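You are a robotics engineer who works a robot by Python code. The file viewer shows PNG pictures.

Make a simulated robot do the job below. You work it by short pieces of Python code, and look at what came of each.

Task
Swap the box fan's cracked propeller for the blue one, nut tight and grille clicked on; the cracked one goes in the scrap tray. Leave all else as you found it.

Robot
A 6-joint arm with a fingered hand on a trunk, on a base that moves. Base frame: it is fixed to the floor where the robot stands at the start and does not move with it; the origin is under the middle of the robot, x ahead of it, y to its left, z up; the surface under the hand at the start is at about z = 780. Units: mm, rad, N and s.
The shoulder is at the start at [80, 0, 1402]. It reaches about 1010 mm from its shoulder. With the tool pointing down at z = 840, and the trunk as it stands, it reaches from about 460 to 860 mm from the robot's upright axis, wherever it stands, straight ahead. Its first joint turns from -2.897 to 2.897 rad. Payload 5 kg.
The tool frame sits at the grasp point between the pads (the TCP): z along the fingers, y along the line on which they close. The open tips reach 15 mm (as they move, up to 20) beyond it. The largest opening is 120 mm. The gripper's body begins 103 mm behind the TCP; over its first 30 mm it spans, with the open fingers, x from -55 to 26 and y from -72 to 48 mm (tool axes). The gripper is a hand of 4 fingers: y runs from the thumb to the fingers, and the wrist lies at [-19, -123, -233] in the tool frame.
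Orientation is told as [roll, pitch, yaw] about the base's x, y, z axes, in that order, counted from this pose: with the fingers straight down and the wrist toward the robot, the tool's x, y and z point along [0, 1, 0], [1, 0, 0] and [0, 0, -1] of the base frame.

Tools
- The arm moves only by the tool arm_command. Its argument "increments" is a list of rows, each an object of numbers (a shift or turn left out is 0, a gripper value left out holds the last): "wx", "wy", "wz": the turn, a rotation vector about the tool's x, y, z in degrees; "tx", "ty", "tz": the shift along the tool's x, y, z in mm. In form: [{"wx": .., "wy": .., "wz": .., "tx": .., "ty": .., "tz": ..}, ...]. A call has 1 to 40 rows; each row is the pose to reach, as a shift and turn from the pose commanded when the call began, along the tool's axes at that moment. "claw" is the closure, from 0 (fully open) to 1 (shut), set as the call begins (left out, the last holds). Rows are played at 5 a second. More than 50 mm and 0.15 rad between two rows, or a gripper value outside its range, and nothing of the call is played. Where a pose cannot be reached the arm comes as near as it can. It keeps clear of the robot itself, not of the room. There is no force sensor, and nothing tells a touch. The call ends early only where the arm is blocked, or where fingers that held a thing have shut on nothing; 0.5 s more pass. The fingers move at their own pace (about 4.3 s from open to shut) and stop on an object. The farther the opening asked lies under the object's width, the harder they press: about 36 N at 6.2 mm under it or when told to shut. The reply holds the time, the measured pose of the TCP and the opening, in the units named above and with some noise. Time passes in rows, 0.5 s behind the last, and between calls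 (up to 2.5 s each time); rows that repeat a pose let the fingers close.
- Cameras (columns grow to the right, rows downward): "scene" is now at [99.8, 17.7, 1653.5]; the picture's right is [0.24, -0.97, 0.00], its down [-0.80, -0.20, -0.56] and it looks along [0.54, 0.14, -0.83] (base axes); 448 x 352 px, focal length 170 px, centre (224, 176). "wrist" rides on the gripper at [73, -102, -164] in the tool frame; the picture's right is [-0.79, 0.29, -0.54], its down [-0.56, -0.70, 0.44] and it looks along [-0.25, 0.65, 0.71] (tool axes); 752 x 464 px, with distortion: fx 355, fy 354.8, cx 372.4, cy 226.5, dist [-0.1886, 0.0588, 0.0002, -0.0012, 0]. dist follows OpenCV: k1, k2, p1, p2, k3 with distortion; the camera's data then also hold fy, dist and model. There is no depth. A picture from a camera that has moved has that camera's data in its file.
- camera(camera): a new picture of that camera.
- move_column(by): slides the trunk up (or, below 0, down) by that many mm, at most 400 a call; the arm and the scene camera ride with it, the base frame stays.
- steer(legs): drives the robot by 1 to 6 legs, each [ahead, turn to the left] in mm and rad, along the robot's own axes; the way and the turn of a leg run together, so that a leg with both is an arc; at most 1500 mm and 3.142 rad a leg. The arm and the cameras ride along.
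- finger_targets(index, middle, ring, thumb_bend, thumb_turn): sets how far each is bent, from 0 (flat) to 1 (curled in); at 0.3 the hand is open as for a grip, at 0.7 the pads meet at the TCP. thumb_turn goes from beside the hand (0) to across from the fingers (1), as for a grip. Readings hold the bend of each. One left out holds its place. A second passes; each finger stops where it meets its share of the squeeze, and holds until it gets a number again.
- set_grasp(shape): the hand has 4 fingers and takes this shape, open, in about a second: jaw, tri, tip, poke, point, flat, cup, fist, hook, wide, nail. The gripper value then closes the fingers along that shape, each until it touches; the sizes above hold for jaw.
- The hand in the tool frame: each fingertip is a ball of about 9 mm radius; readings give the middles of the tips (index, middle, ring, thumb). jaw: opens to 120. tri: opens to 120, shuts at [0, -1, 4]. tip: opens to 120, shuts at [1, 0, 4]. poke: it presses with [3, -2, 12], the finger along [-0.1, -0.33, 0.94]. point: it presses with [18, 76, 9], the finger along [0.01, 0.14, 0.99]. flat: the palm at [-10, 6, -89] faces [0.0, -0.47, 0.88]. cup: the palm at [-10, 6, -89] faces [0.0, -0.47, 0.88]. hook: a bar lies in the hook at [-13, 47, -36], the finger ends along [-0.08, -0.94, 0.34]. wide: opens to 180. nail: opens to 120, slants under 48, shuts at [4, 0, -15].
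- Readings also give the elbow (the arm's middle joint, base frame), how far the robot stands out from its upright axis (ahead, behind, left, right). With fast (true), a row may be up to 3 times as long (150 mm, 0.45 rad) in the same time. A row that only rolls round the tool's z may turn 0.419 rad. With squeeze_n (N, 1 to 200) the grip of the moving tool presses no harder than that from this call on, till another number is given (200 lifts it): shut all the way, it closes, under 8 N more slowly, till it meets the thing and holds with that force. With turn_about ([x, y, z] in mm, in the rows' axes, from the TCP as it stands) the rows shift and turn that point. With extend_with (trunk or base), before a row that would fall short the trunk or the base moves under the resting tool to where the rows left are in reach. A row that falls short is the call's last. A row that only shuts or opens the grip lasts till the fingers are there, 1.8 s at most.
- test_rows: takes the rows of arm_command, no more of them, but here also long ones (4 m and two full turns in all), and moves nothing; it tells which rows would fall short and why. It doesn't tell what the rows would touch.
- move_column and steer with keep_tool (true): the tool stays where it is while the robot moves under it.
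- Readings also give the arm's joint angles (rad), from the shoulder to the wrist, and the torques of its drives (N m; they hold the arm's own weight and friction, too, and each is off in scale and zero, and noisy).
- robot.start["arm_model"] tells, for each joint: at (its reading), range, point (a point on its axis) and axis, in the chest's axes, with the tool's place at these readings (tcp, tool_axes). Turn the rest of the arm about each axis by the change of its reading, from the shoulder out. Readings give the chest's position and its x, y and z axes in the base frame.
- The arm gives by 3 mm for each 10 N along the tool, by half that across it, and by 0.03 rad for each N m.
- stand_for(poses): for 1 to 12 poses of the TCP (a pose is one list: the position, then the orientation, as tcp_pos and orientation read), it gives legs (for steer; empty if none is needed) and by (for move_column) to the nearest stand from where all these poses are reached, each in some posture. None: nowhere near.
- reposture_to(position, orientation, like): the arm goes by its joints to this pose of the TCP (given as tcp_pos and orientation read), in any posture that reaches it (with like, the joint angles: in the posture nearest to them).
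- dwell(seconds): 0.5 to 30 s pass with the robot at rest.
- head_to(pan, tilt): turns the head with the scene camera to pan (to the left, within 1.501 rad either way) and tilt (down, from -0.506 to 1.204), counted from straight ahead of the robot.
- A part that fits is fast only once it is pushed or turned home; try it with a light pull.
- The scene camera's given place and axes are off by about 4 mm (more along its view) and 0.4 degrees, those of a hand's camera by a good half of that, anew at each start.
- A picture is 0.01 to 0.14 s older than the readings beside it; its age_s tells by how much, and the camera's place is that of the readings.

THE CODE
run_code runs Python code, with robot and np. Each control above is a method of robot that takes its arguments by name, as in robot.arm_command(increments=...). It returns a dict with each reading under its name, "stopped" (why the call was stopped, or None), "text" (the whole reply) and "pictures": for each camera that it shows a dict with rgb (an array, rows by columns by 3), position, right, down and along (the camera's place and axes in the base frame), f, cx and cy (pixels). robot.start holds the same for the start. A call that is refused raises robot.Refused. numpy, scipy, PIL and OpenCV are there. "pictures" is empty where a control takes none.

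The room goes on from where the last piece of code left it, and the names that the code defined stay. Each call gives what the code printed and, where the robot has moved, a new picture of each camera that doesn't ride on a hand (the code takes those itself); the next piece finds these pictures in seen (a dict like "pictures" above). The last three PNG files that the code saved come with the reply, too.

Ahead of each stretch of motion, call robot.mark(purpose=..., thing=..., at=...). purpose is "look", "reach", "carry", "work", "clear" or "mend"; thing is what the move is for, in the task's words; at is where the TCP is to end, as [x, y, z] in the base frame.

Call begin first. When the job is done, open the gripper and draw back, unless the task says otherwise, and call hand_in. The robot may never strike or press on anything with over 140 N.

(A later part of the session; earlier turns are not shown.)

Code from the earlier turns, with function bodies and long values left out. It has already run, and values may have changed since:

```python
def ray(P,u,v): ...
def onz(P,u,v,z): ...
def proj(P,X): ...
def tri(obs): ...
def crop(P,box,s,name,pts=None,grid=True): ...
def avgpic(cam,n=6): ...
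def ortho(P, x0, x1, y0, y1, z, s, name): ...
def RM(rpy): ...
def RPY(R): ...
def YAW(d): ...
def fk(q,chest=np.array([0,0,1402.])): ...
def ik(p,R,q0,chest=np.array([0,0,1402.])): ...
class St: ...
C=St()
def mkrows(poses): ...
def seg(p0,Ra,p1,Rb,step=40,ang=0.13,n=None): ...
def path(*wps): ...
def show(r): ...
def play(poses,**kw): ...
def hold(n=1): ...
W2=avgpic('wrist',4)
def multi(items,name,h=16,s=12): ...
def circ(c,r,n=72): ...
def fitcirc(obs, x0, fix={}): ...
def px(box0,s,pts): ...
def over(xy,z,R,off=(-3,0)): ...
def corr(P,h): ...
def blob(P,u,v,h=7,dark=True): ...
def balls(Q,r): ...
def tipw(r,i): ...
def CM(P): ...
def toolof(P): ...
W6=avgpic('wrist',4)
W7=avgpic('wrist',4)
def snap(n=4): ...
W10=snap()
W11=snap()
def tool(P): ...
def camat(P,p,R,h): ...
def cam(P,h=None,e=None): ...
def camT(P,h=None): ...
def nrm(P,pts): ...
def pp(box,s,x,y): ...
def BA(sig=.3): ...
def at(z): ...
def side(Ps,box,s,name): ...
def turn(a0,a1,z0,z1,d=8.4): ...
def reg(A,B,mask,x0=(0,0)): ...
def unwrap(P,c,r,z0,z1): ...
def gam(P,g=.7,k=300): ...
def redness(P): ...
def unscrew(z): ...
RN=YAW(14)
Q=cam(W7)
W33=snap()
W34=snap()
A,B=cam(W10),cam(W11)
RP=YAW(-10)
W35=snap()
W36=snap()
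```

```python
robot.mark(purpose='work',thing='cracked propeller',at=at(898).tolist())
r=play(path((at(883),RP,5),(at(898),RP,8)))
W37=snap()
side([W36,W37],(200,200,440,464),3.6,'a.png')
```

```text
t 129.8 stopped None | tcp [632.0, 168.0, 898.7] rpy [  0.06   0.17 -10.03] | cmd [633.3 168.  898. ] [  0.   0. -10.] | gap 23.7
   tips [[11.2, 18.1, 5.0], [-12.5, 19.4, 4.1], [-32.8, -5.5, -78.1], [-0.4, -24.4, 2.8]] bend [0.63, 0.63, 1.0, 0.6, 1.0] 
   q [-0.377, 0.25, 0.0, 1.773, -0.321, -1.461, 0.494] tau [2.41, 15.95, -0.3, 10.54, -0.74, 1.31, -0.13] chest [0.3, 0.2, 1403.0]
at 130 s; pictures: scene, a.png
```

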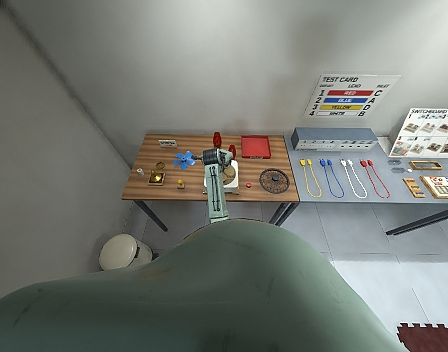

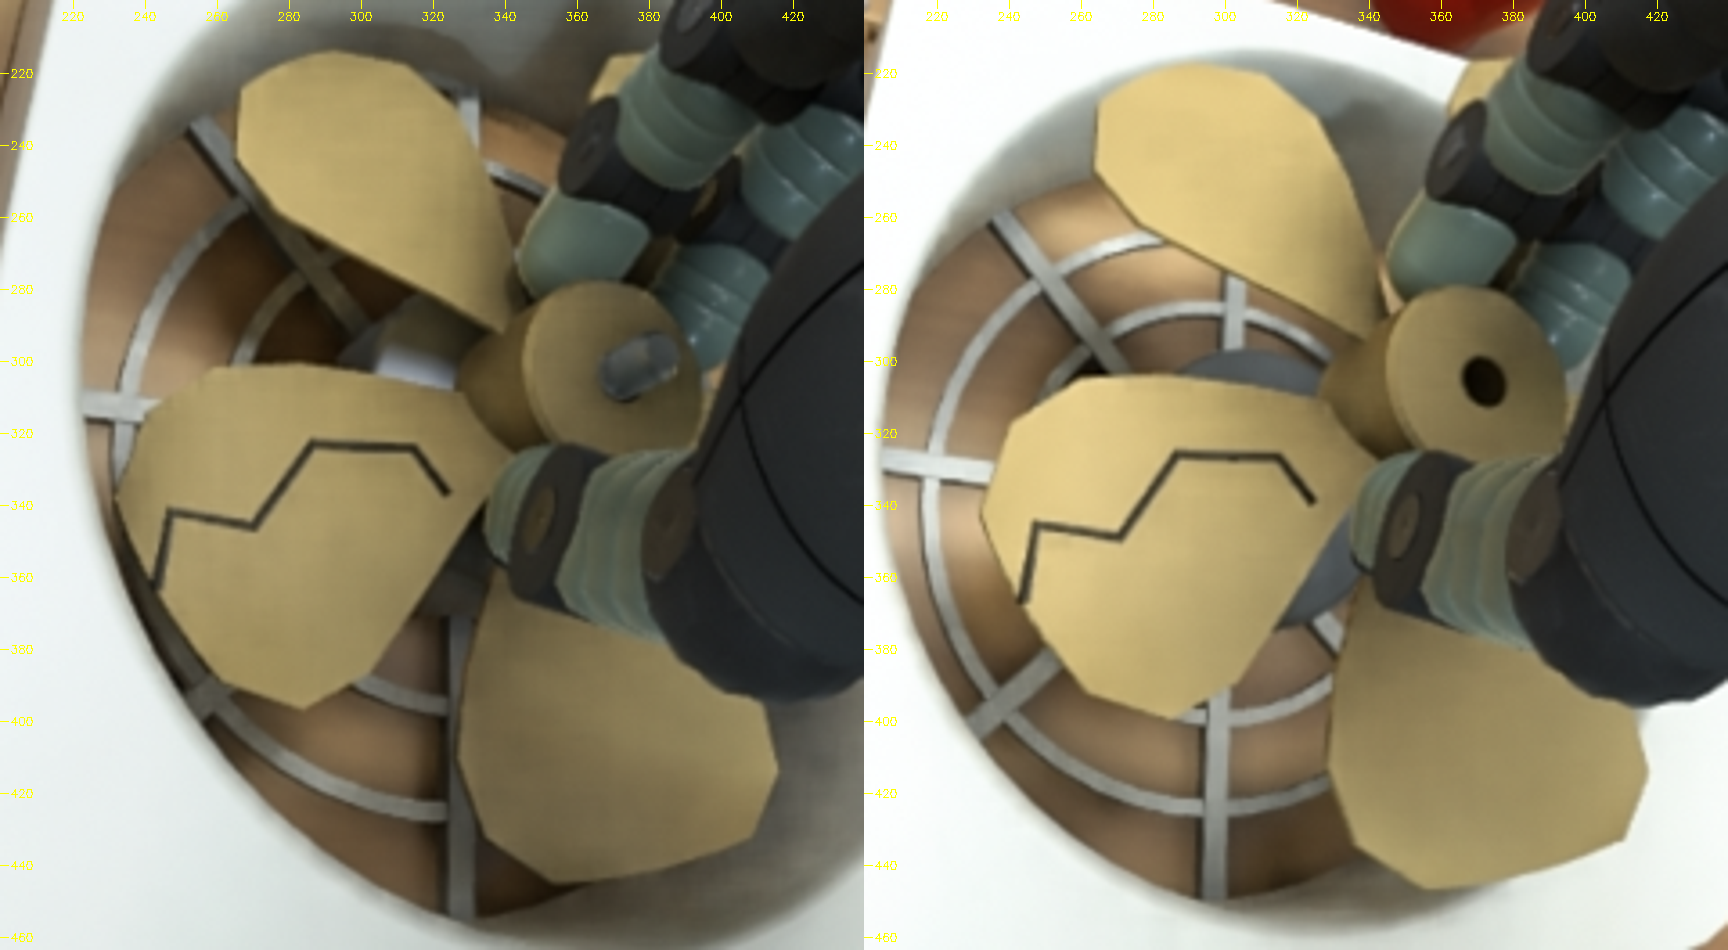

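```python
robot.mark(purpose='carry',thing='cracked propeller',at=[940,7,803])
RT=YAW(2)
r=play(path(([650,140,902],YAW(-8),20),([735,45,900],YAW(-2),36),([800,11,880],RT,30),([820,7,872],RT,15)))
W38=snap();print(r['robot x, y, heading'],r['stands out'])
r=robot.steer(legs=[[120,0]]);print(r['text'])
C.last=r;W39=snap()
crop(W39,(0,0,752,464),2,'a.png')
```

```text
t 132.5 stopped None | tcp [819.2, 5.7, 870.5] rpy [0.   0.06 2.06] | cmd [820.   7. 872.] [0. 0. 2.] | gap 22.3
   tips [[11.9, 18.3, 4.2], [-12.5, 19.4, 4.1], [-32.8, -5.5, -78.1], [-0.4, -24.4, 2.8]] bend [0.63, 0.64, 1.0, 0.6, 1.0] 
   q [0.03, 0.644, 0.0, 1.054, 0.045, -1.054, -0.077] tau [0.97, 23.92, -0.86, 11.88, 0.15, 1.39, -0.03] chest [0.6, -0.1, 1403.0]
[-0.2, -3.1, -0.002] [888.0, 296.0, 338.0, 338.0]
time: 134.2
tcp_pos: [939.3, 6.5, 871.0]
orientation: [0.0, 0.001, 0.036]
finger_gap: 23.0
shape: tri
bend: [0.63, 0.64, 1.0, 0.6, 1.0]
fingertips: [[11.9, 18.3, 4.2], [-12.5, 19.4, 4.1], [-32.8, -5.5, -78.1], [-0.4, -24.4, 2.8]]
joint angles: [0.028, 0.641, 0.0, 1.059, 0.045, -1.056, -0.075]
joint torques: [0.74, 24.22, 0.37, 12.22, 0.01, 1.25, -0.17]
elbow: [473.7, -7.5, 1098.7]
trunk travel left (down, up): [-681.0, 159.0]
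robot x, y, heading: [120.8, 2.6, -0.004]
stands out: [888.0, 296.0, 338.0, 338.0]
chest position: [120.4, 0.3, 1402.7]
chest axes: [[1.0, -0.0006, -0.0014], [0.0006, 1.0, 0.0], [0.0014, 0.0, 1.0]]
head pan, tilt: [0.244, 0.977]
at 134 s; pictures: scene, a.png
```

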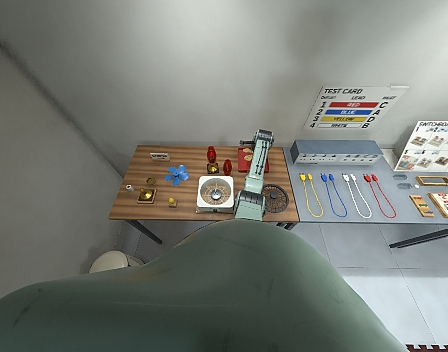

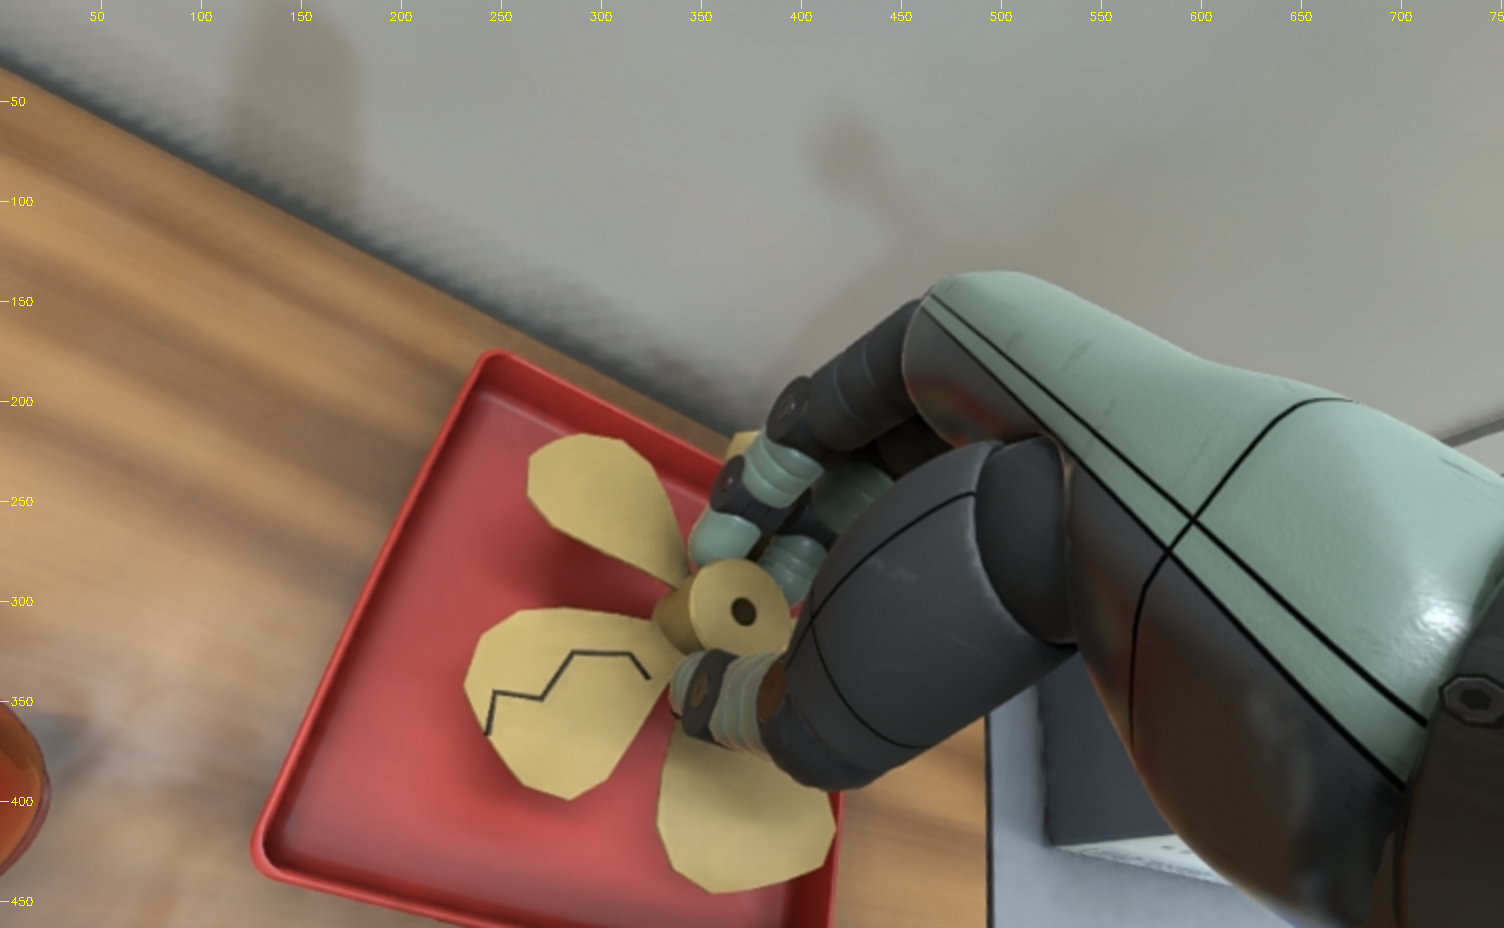

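```python
C.p=C.p+[120,0,0]
S3=seen['scene']
A,B=cam(W38),cam(W39)
crop(W38,(0,0,752,464),2,'a.png')
for z in (802,806,810): print(z,[onz(B,u,v,z)[:2] for u,v in ((245,175),(127,432),(421,400),(416,460),(363,228),(245,461))])
print(tri([(B,129,431),(cam(W7),182,39)]))
ortho(B,810,1070,-130,140,806,4,'b.png')
```

```text
802 [array([1013.16,  117.13]), array([828.39,  76.33]), array([933.03, -96.9 ]), array([ 888.94, -107.22]), array([1043.37,    9.99]), array([842.37,  11.39])]
806 [array([1010.14,  116.43]), array([828.53,  76.33]), array([931.39, -93.94]), array([ 888.04, -104.08]), array([1039.84,   11.12]), array([842.27,  12.5 ])]
810 [array([1007.13,  115.73]), array([828.67,  76.33]), array([929.74, -90.98]), array([ 887.15, -100.95]), array([1036.31,   12.25]), array([842.18,  13.61])]
(array([829.19,  76.28, 810.97]), [[-1.2, 0.1], [0.7, 0.2]])
at 134 s; pictures: a.png, b.png
```

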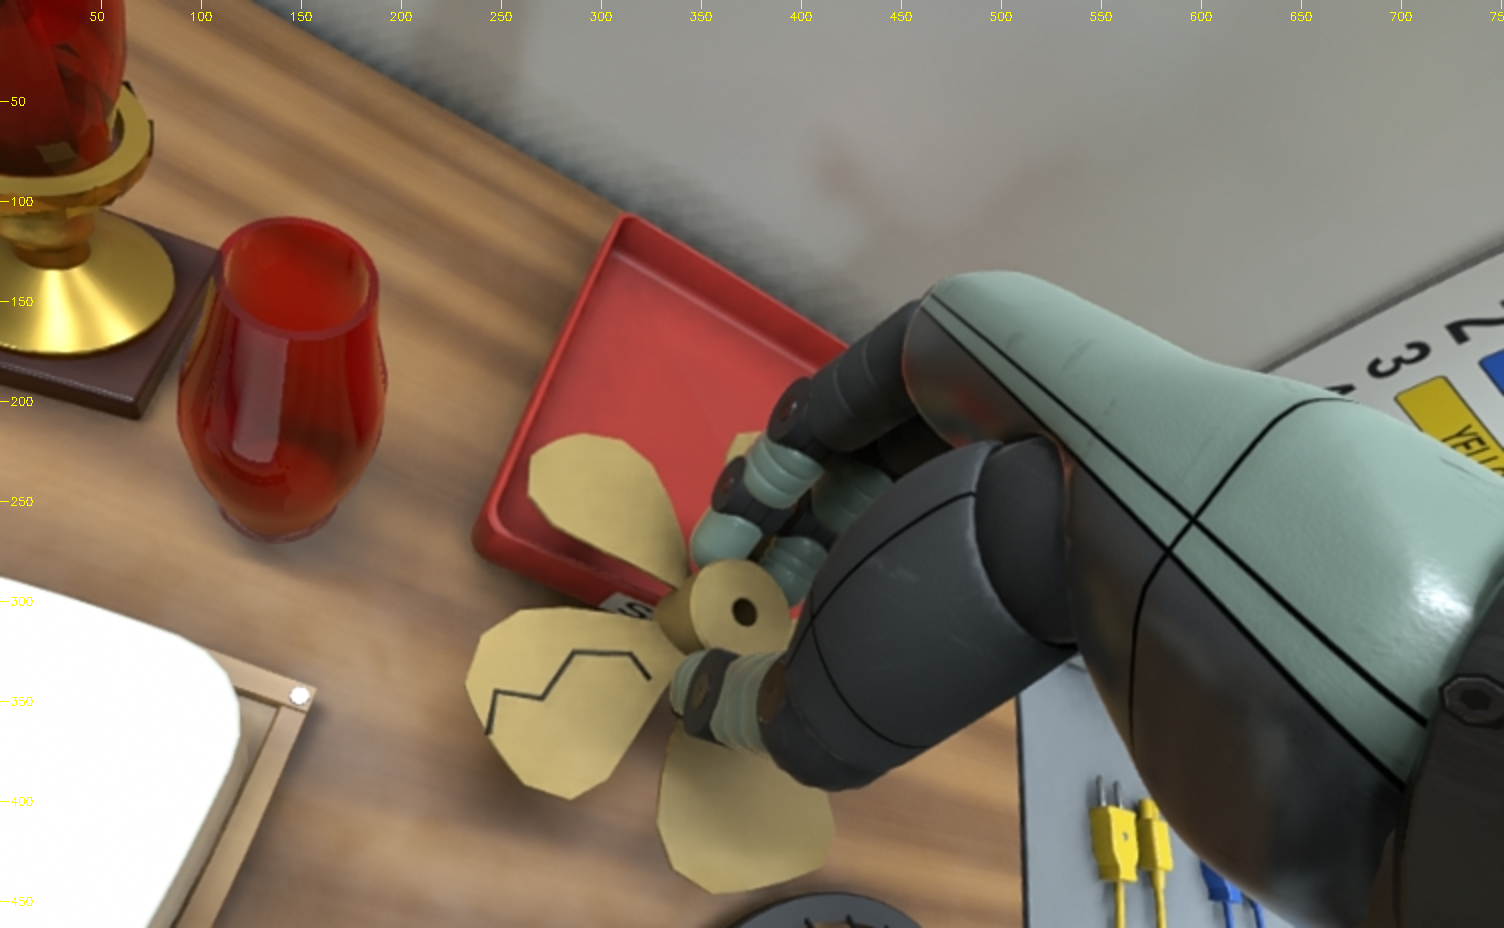

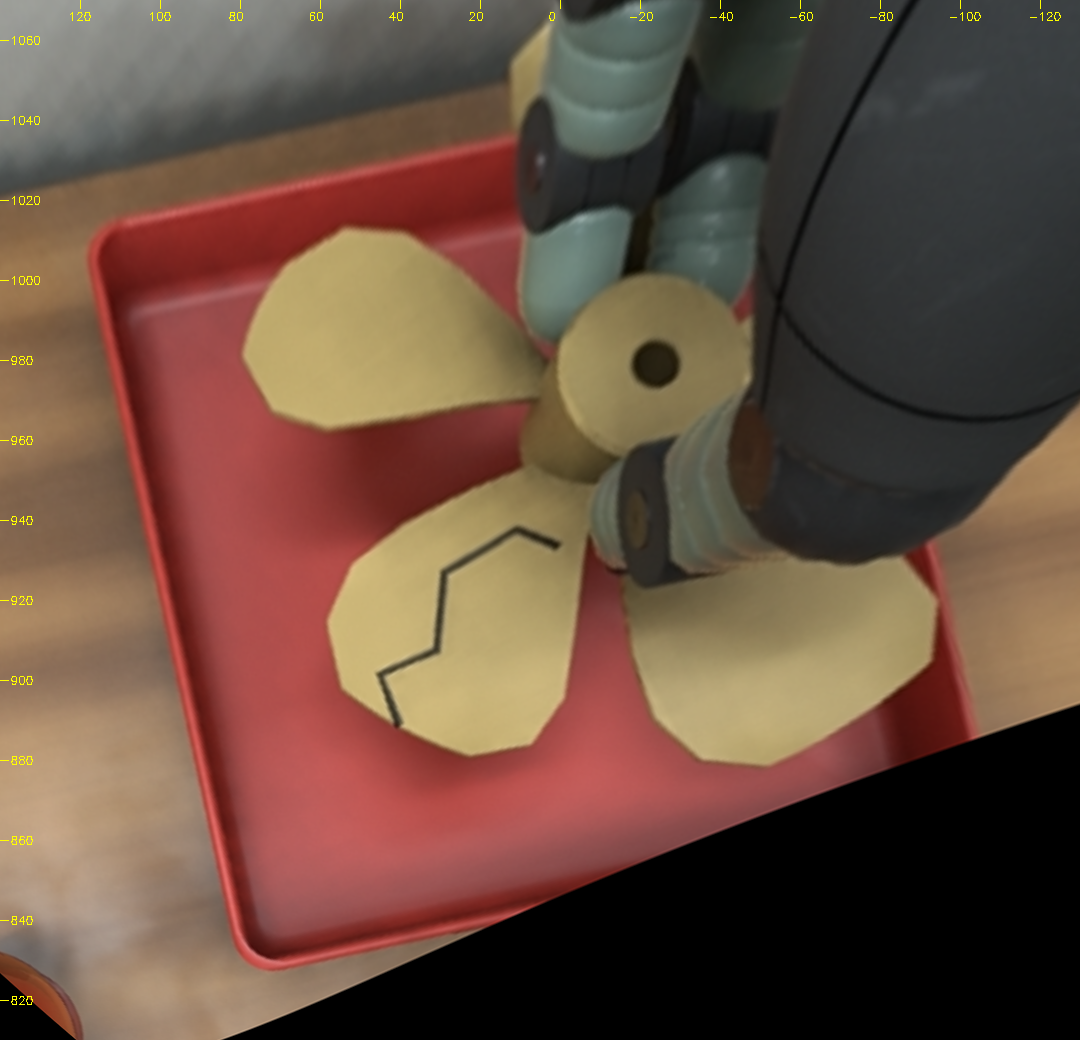

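```python
r=play(path(([941,6.5,818],RT,16),([941,6.5,803.5],RT,5)))
W40=snap()
side([W39,W40],(130,130,460,464),2.6,'a.png')
```

```text
t 136.0 stopped None | tcp [939.4, 5.7, 806.7] rpy [-0.06 -0.34  2.12] | cmd [941.    6.5 803.5] [0. 0. 2.] | gap 23.5
   tips [[10.8, 17.6, 4.6], [-10.8, 19.3, 4.5], [-32.8, -5.5, -78.1], [-0.4, -24.4, 2.8]] bend [0.64, 0.64, 1.0, 0.6, 1.0] 
   q [0.03, 0.668, 0.0, 0.817, 0.054, -0.836, -0.089] tau [1.02, 19.89, -0.16, 9.33, 0.16, 1.02, -0.07] chest [117.6, -0.5, 1402.8]
at 136 s; pictures: scene, a.png
```

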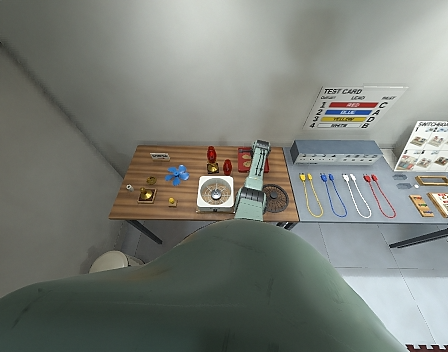

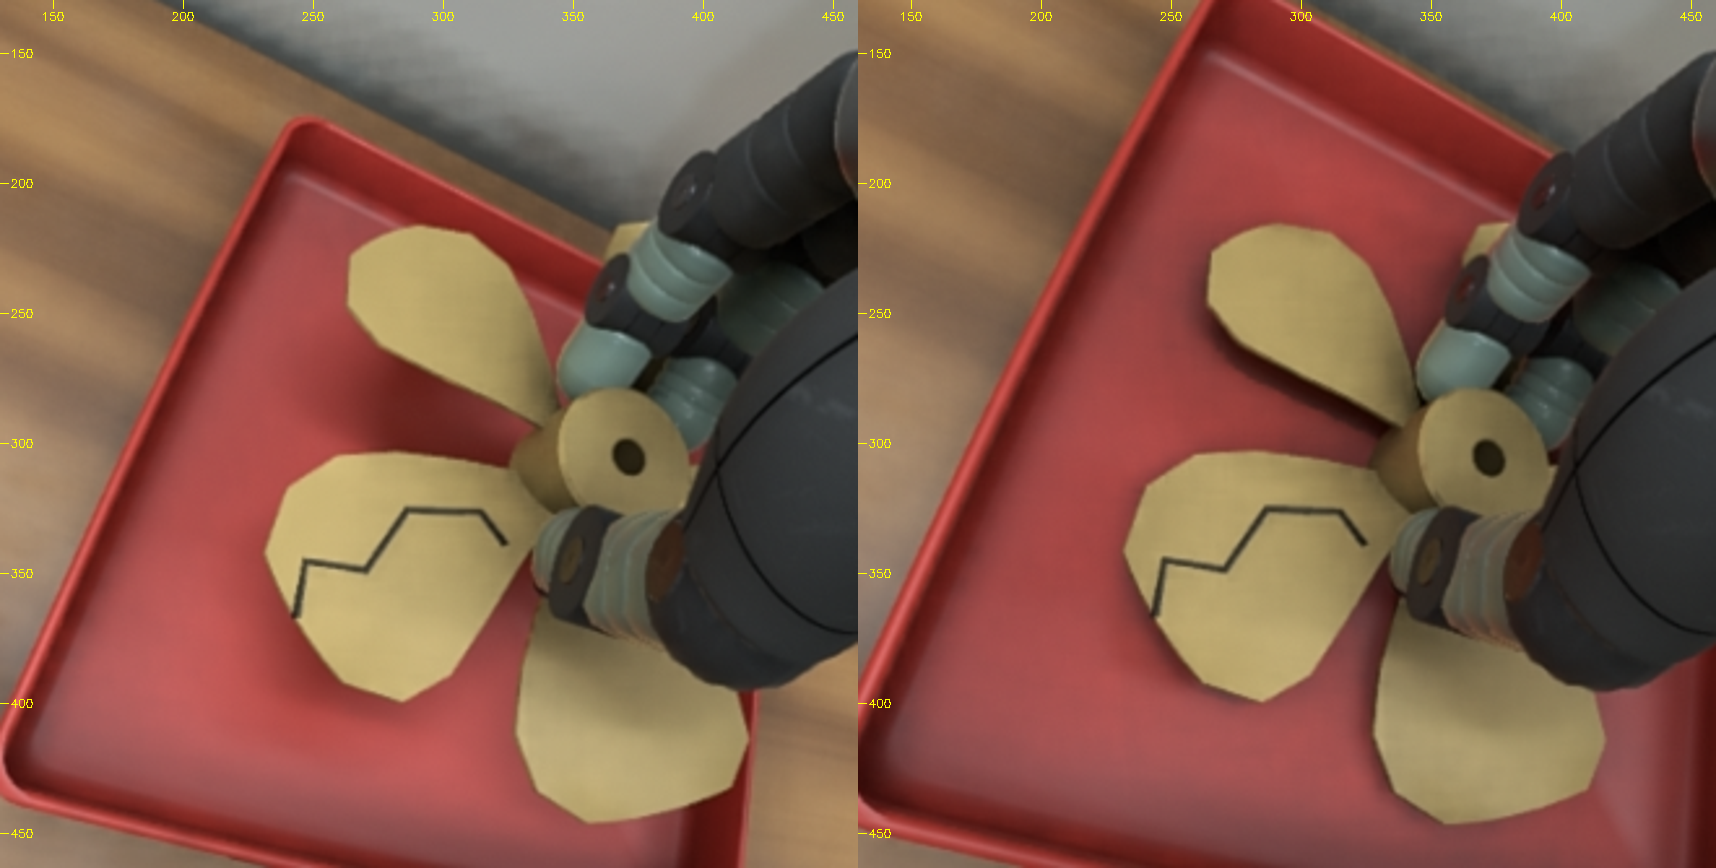

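```python
BL=np.array([715.6,441.1])
for P,pts_ in ((W6,[(302,190),(347,188)]),(W2,[(314,273),(353,272)]),(W10,[(119,106),(171,108)])):
    for x,y in pts_:
        X=onz(cam(P),*pp((0,0),2,x,y),795.3);d=X[:2]-BL;print(np.hypot(*d).round(1),np.degrees(np.arctan2(d[1],d[0]))%72)
for cz in (1462,1492,1522):
    ch=np.array([120,0,cz]);q0=[-0.3,.2,0,1.7,0,-1.3,0]
    for p,a in (([715,441,802],0),([715,441,802],40),([632,0,795],14),([700,-140,826],0),([633,168,850],40)):
        q,e=ik(np.array(p,float),YAW(a),q0,ch);print(cz,p,a,q,round(e,1))
    for a in (-90,-80,20,140,150):
        q=q0
        for b in np.linspace(10,a,6): q,e=ik(at(866),YAW(b),q,ch)
        print('   ',a,q,round(e,1),fk(q,ch)[2][3])
```

```text
19.2 71.26049988774236
19.7 67.4910380086961
18.6 71.16103592614215
21.3 65.86763146538046
18.3 0.219986475810515
19.3 65.55736436389031
1462 [715, 441, 802] 0 [-0.82  0.56  0.    0.82 -0.56 -0.98  1.04] 0.0
1462 [715, 441, 802] 40 [-0.68  0.49  0.    0.95  0.02 -0.79 -0.03] 0.0
1462 [632, 0, 795] 14 [ 0.15 -0.14  0.    1.75  0.28 -1.02 -0.47] 0.0
1462 [700, -140, 826] 0 [ 0.4   0.07  0.    1.61  0.27 -1.09 -0.45] 0.0
1462 [633, 168, 850] 40 [-0.21 -0.05  0.    1.82  0.31 -1.2  -0.52] 0.0
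    -90 [-0.61  0.31  0.    1.39 -0.59 -2.01  2.  ] 11.7 [ 332.63   92.36 1086.44]
    -80 [-0.63  0.27  0.    1.48 -0.63 -1.98  1.84] 0.0 [ 316.61   84.77 1079.4 ]
    20 [-0.32 -0.09  0.    1.91  0.02 -1.17 -0.03] 0.0 [ 202.82    0.84 1053.08]
    140 [-0.19  0.44  0.    1.19  0.55 -2.01 -2.1 ] 6.6 [ 405.49   39.9  1110.78]
    150 [-0.23  0.51  0.    1.06  0.48 -2.01 -2.27] 20.2 [ 425.29   51.72 1124.75]
1492 [715, 441, 802] 0 [-0.82  0.62  0.    0.62 -0.62 -0.87  1.14] 0.0
1492 [715, 441, 802] 40 [-0.68  0.52  0.    0.79  0.02 -0.67 -0.04] 0.0
1492 [632, 0, 795] 14 [ 0.15 -0.13  0.    1.66  0.29 -0.93 -0.5 ] 0.0
1492 [700, -140, 826] 0 [ 0.4   0.07  0.    1.52  0.28 -1.01 -0.48] 0.0
1492 [633, 168, 850] 40 [-0.21 -0.05  0.    1.74  0.32 -1.12 -0.55] 0.0
    -90 [-0.61  0.32  0.    1.31 -0.56 -1.97  2.05] 0.0 [ 334.41   94.45 1117.6 ]
    -80 [-0.63  0.26  0.    1.39 -0.61 -1.91  1.89] 0.0 [ 316.28   84.53 1109.24]
    20 [-0.32 -0.09  0.    1.82  0.02 -1.09 -0.03] 0.0 [ 200.23   -0.02 1083.07]
    140 [-0.19  0.45  0.    1.11  0.53 -1.95 -2.15] 0.0 [ 406.7    39.72 1141.47]
    150 [-0.22  0.49  0.    1.04  0.46 -1.99 -2.3 ] 0.0 [ 419.58   49.26 1150.64]
1522 [715, 441, 802] 0 [-0.82  0.77  0.    0.21 -0.79 -0.66  1.38] 2.9
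1522 [715, 441, 802] 40 [-0.68  0.59  0.    0.57  0.03 -0.52 -0.04] 0.0
1522 [632, 0, 795] 14 [ 0.15 -0.12  0.    1.55  0.31 -0.85 -0.53] 0.0
1522 [700, -140, 826] 0 [ 0.4   0.08  0.    1.42  0.3  -0.92 -0.51] 0.0
1522 [633, 168, 850] 40 [-0.21 -0.05  0.    1.64  0.34 -1.03 -0.58] 0.0
    -90 [-0.61  0.33  0.    1.21 -0.55 -1.9   2.1 ] 0.0 [ 337.     96.27 1149.01]
    -80 [-0.63  0.27  0.    1.29 -0.59 -1.83  1.95] 0.0 [ 318.16   85.89 1140.13]
    20 [-0.32 -0.09  0.    1.74  0.02 -1.   -0.03] 0.0 [ 200.16   -0.04 1113.07]
    140 [-0.19  0.46  0.    1.    0.51 -1.86 -2.2 ] 0.0 [ 412.51   40.84 1175.1 ]
    150 [-0.22  0.51  0.    0.92  0.45 -1.9  -2.35] 0.0 [ 426.59   50.84 1185.49]
at 136 s; pictures: none, as the robot has not moved
```

```python
robot.mark(purpose='clear',thing='cracked propeller',at=[935,7,912])
r=play([(np.array([940.5,6.3,806.5]),RT)]*3+path(([940.5,6.3,816],RT,5),([938,7,832],RT,16)),claw=0.63)
r=robot.move_column(by=80);show(r);C.p=C.p+[0,0,80];C.last=r
W41=snap()
RB=YAW(-5)
robot.mark(purpose='reach',thing='blue propeller',at=[715.6,441.1,803])
r=play(path(([830,12,912],RT,40),([700,70,912],YAW(-3),45),([645,150,908],YAW(-8),35)))
W42=snap()
r=play(path(([640,260,908],RB,40),([668,380,880],RB,45),([705,432,845],RB,35),([716,441.3,828],RB,15)))
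W43=snap()
side([W41,W42],(130,130,460,464),2.6,'a.png')
crop(cam(W43),(200,200,440,464),5,'b.png',np.vstack([circ([715.6,441.1,804.5],16.8),[[715.6,441.1,804.5]]]))
```

```text
t 138.0 stopped None | tcp [933.6, 5.7, 831.6] rpy [-0.06  0.    2.12] | cmd [938.   7. 832.] [0. 0. 2.] | gap 46.2
   tips [[11.3, 32.4, 4.9], [-10.7, 31.6, 5.3], [-32.7, -8.0, -67.0], [0.3, -32.4, 3.5]] bend [0.55, 0.55, 0.95, 0.54, 1.0] 
   q [0.03, 0.637, 0.0, 0.948, 0.049, -0.939, -0.082] tau [2.44, 24.36, -0.01, 11.5, 0.09, 1.6, -0.02] chest [118.7, -0.1, 1402.7]
t 139.6 stopped None | tcp [936.6, 6.5, 910.9] rpy [-0.06  0.06  2.12] | cmd [938.   7. 832.] [0. 0. 2.] | gap 46.2
   tips [[11.3, 32.4, 4.9], [-10.7, 31.6, 5.3], [-32.7, -8.0, -67.0], [0.3, -32.4, 3.5]] bend [0.55, 0.55, 0.95, 0.54, 1.0] 
   q [0.03, 0.641, 0.0, 0.944, 0.049, -0.939, -0.082] tau [0.66, 23.23, 0.31, 12.18, -0.02, 1.41, -0.13] chest [118.7, -0.9, 1481.6]
t 142.0 stopped None | tcp [642.4, 148.0, 907.4] rpy [-0.34 -0.29 -8.02] | cmd [645. 150. 908.] [ 0.  0. -8.] | gap 46.1
   tips [[11.3, 32.4, 4.9], [-10.7, 31.6, 5.3], [-32.7, -8.0, -67.0], [0.3, -32.4, 3.5]] bend [0.55, 0.55, 0.95, 0.54, 1.0] 
   q [-0.435, -0.058, 0.0, 1.941, -0.349, -1.333, 0.557] tau [1.56, 8.19, 0.31, 11.68, -0.8, 1.23, -0.07] chest [118.2, -0.5, 1481.6]
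t 144.7 stopped None | tcp [712.5, 439.4, 827.1] rpy [-0.06  0.06 -4.93] | cmd [716.  441.3 828. ] [ 0.  0. -5.] | gap 46.1
   tips [[11.3, 32.4, 4.9], [-10.7, 31.6, 5.3], [-32.7, -8.0, -67.0], [0.3, -32.4, 3.5]] bend [0.55, 0.55, 0.95, 0.54, 1.0] 
   q [-0.836, 0.574, 0.0, 0.813, -0.588, -1.045, 1.134] tau [1.52, 21.05, -0.51, 11.46, -1.11, 0.82, -0.16] chest [118.3, 0.2, 1481.4]
at 145 s; pictures: scene, a.png, b.png
```

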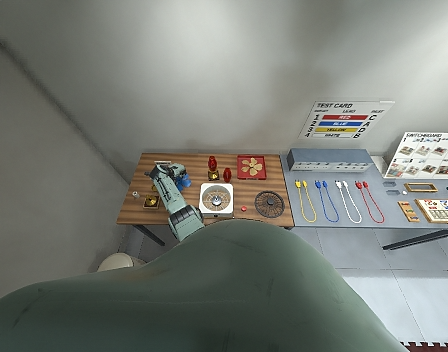

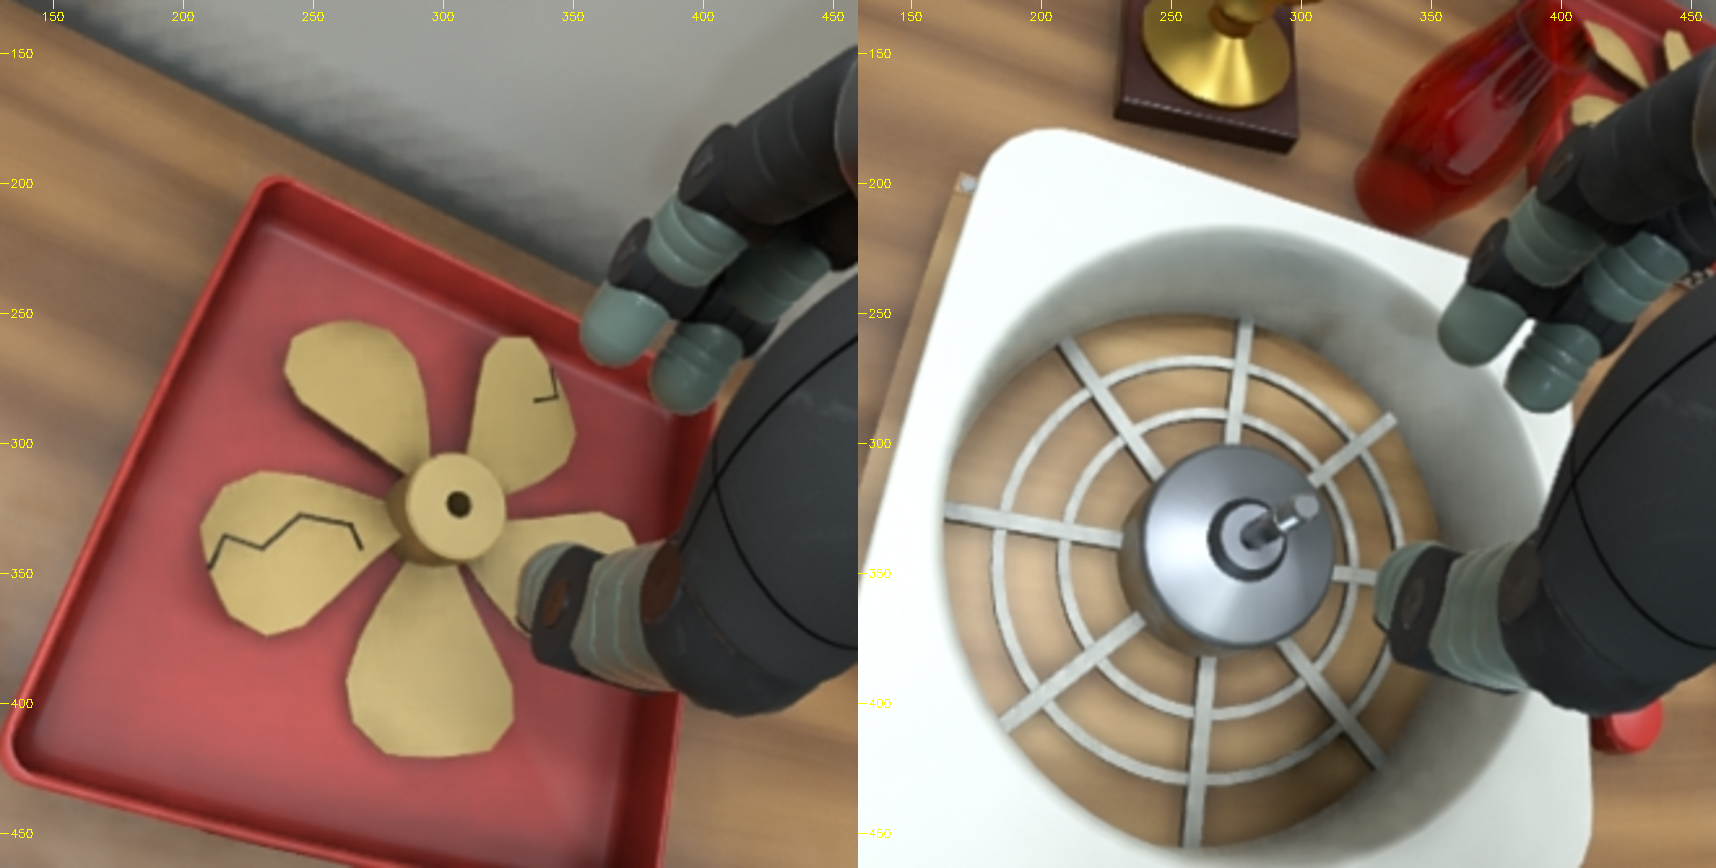

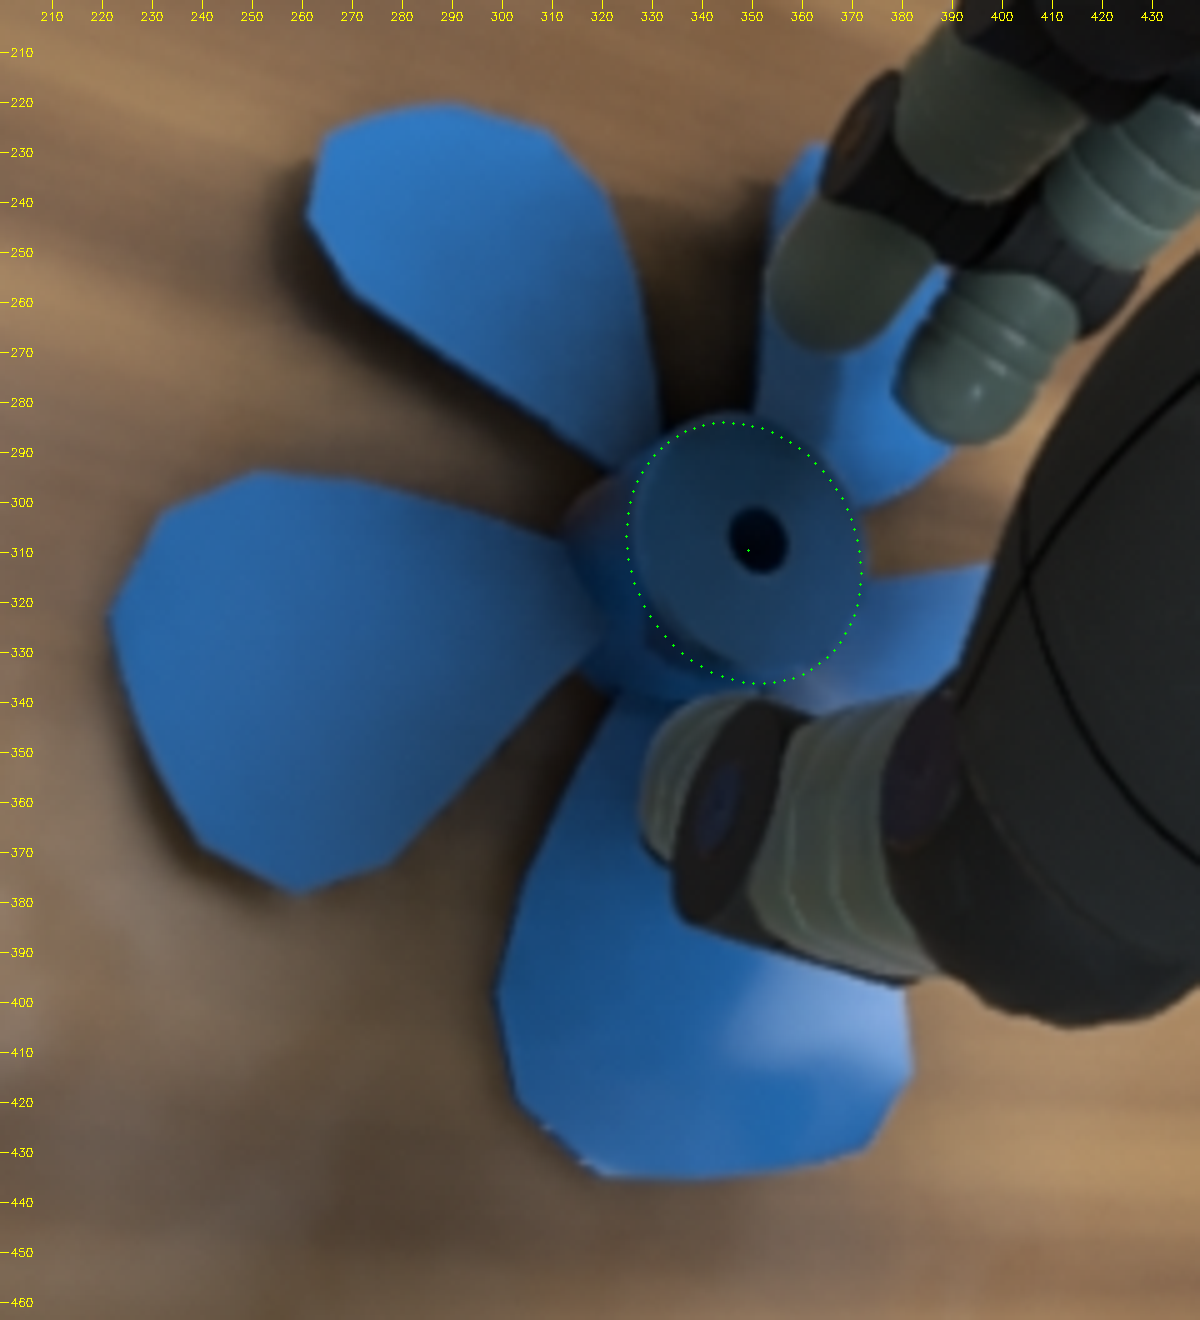

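```python
C.p=C.p+[-2.3,-1,-.7]
T=camT(W43);X=onz(T,350.8,307.2,827.2-805.2);print(X, onz(cam(W43),350.8,307.2,805.2))
tgt=C.p+C.R@np.array([X[0]+.3,X[1],0]);tgt[2]=803.7;print(tgt)
r=play(path((tgt+[0,0,8],RB,8),(tgt,RB,4)))
W44=snap()
r=play(hold(6),claw=1,squeeze_n=25)
W45=snap()
side([gam(W44),gam(W45)],(290,230,430,390),6,'a.png')
```

```text
[ 1.41  4.37 22.  ] [717.21 440.67 805.2 ]
[718.2  441.62 803.7 ]
t 146.3 stopped None | tcp [720.2, 440.2, 807.9] rpy [ 0.29 -0.63 -4.98] | cmd [718.2  441.62 803.7 ] [ 0.  0. -5.] | gap 45.5
   tips [[11.3, 30.3, 3.6], [-10.7, 31.6, 5.3], [-32.7, -8.0, -67.0], [0.3, -32.4, 3.5]] bend [0.56, 0.55, 0.95, 0.54, 1.0] 
   q [-0.833, 0.632, 0.0, 0.641, -0.641, -0.942, 1.218] tau [-0.39, 16.69, -0.69, 6.62, 0.02, 0.76, 0.0] chest [117.1, 0.1, 1481.5]
t 149.0 stopped None | tcp [717.3, 439.7, 804.8] rpy [ 0.    0.11 -4.93] | cmd [718.2  441.62 803.7 ] [ 0.  0. -5.] | gap 24.2
   tips [[11.6, 19.2, 4.1], [-11.3, 19.3, 4.4], [-33.1, -5.5, -76.9], [-0.4, -24.6, 2.4]] bend [0.64, 0.64, 1.0, 0.59, 1.0] 
   q [-0.831, 0.637, 0.0, 0.627, -0.632, -0.941, 1.215] tau [1.34, 20.98, -0.55, 8.62, -1.0, 0.47, -0.04] chest [118.7, -0.1, 1480.9]
at 149 s; pictures: scene, a.png
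```

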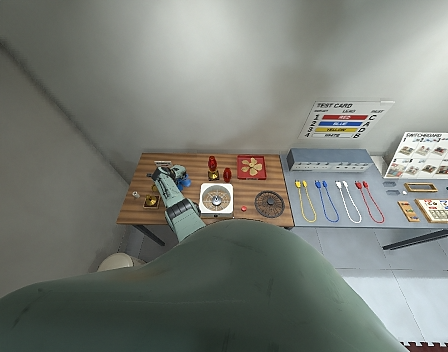

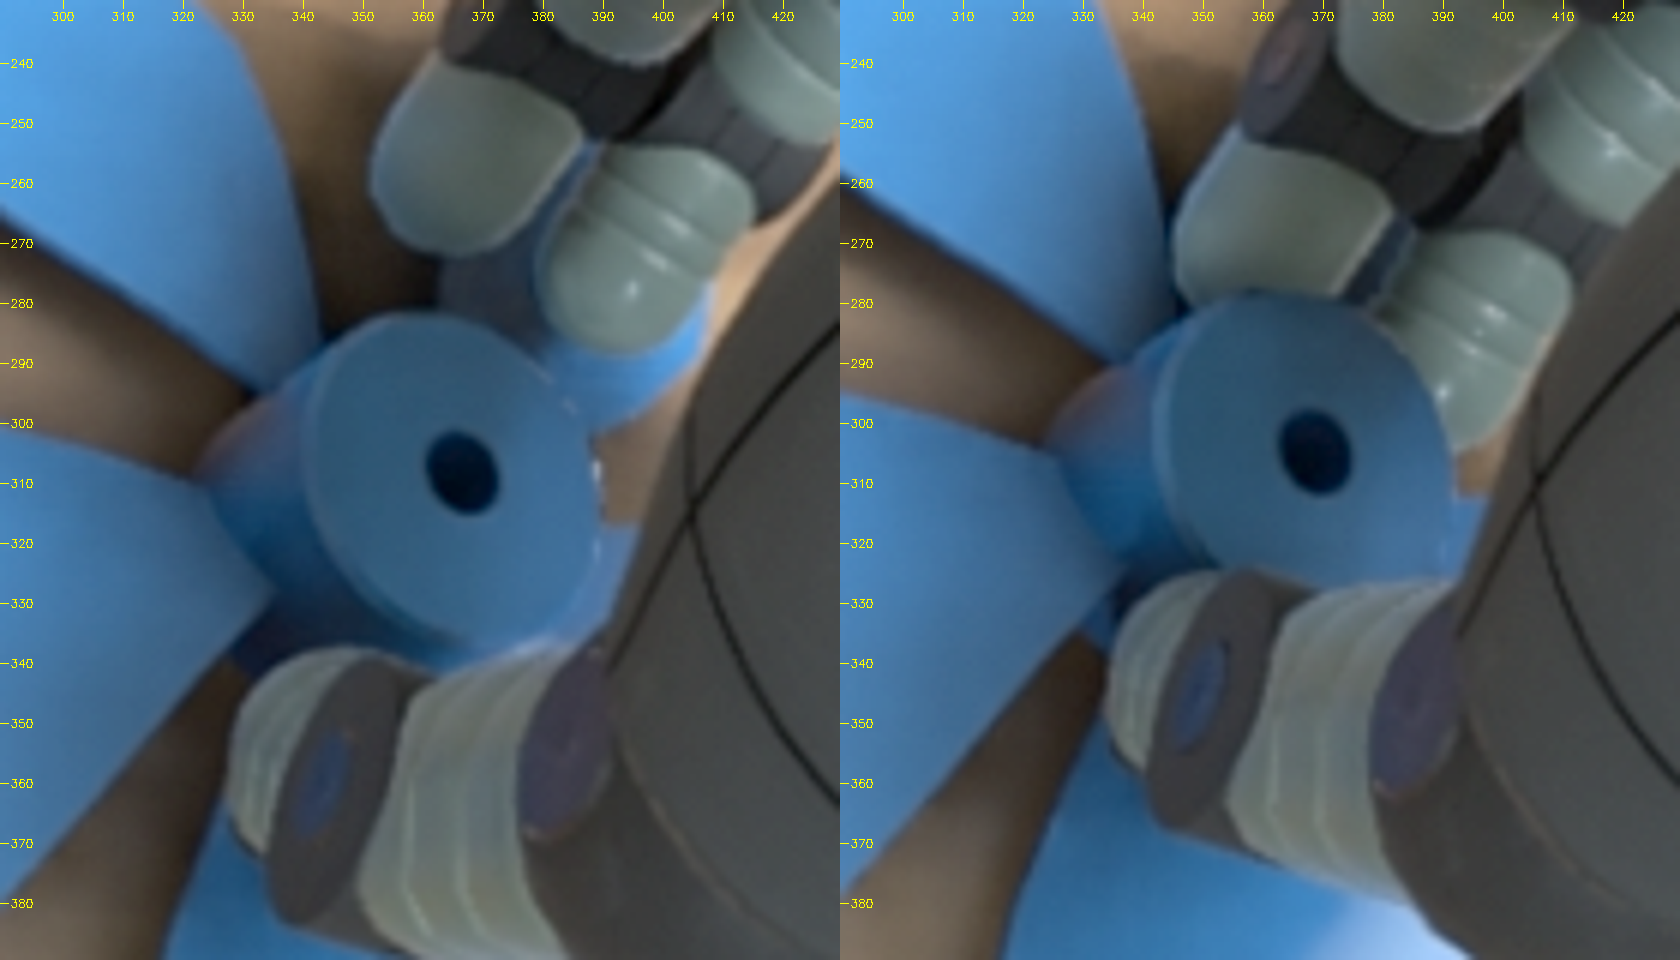

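```python
robot.mark(purpose='carry',thing='blue propeller',at=at(849).tolist())
r=play(path((C.p+[0,0,14],RB,7),([712,437,845],RB,28),([685,400,888],RB,35),([645,290,903],YAW(-8),42),([635,195,902],RP,35),(at(896),RP,14))+[(at(896),RP)])
W46=snap(6)
side([W37,W46],(190,190,440,464),3.6,'a.png')
crop(W46,(0,0,752,464),2,'b.png')
```

```text
t 152.3 stopped None | tcp [631.9, 166.8, 897.8] rpy [ 0.   -0.29 -9.74] | cmd [633.3 168.  896. ] [  0.   0. -10.] | gap 24.1
   tips [[11.6, 19.2, 4.1], [-11.3, 19.3, 4.4], [-32.6, -4.6, -76.9], [-0.4, -24.6, 2.4]] bend [0.63, 0.64, 1.0, 0.59, 1.0] 
   q [-0.501, -0.061, 0.0, 1.909, -0.398, -1.33, 0.663] tau [0.59, 9.02, -0.65, 11.28, -0.83, 1.08, 0.08] chest [118.9, -0.3, 1480.9]
at 152 s; pictures: scene, a.png, b.png
```

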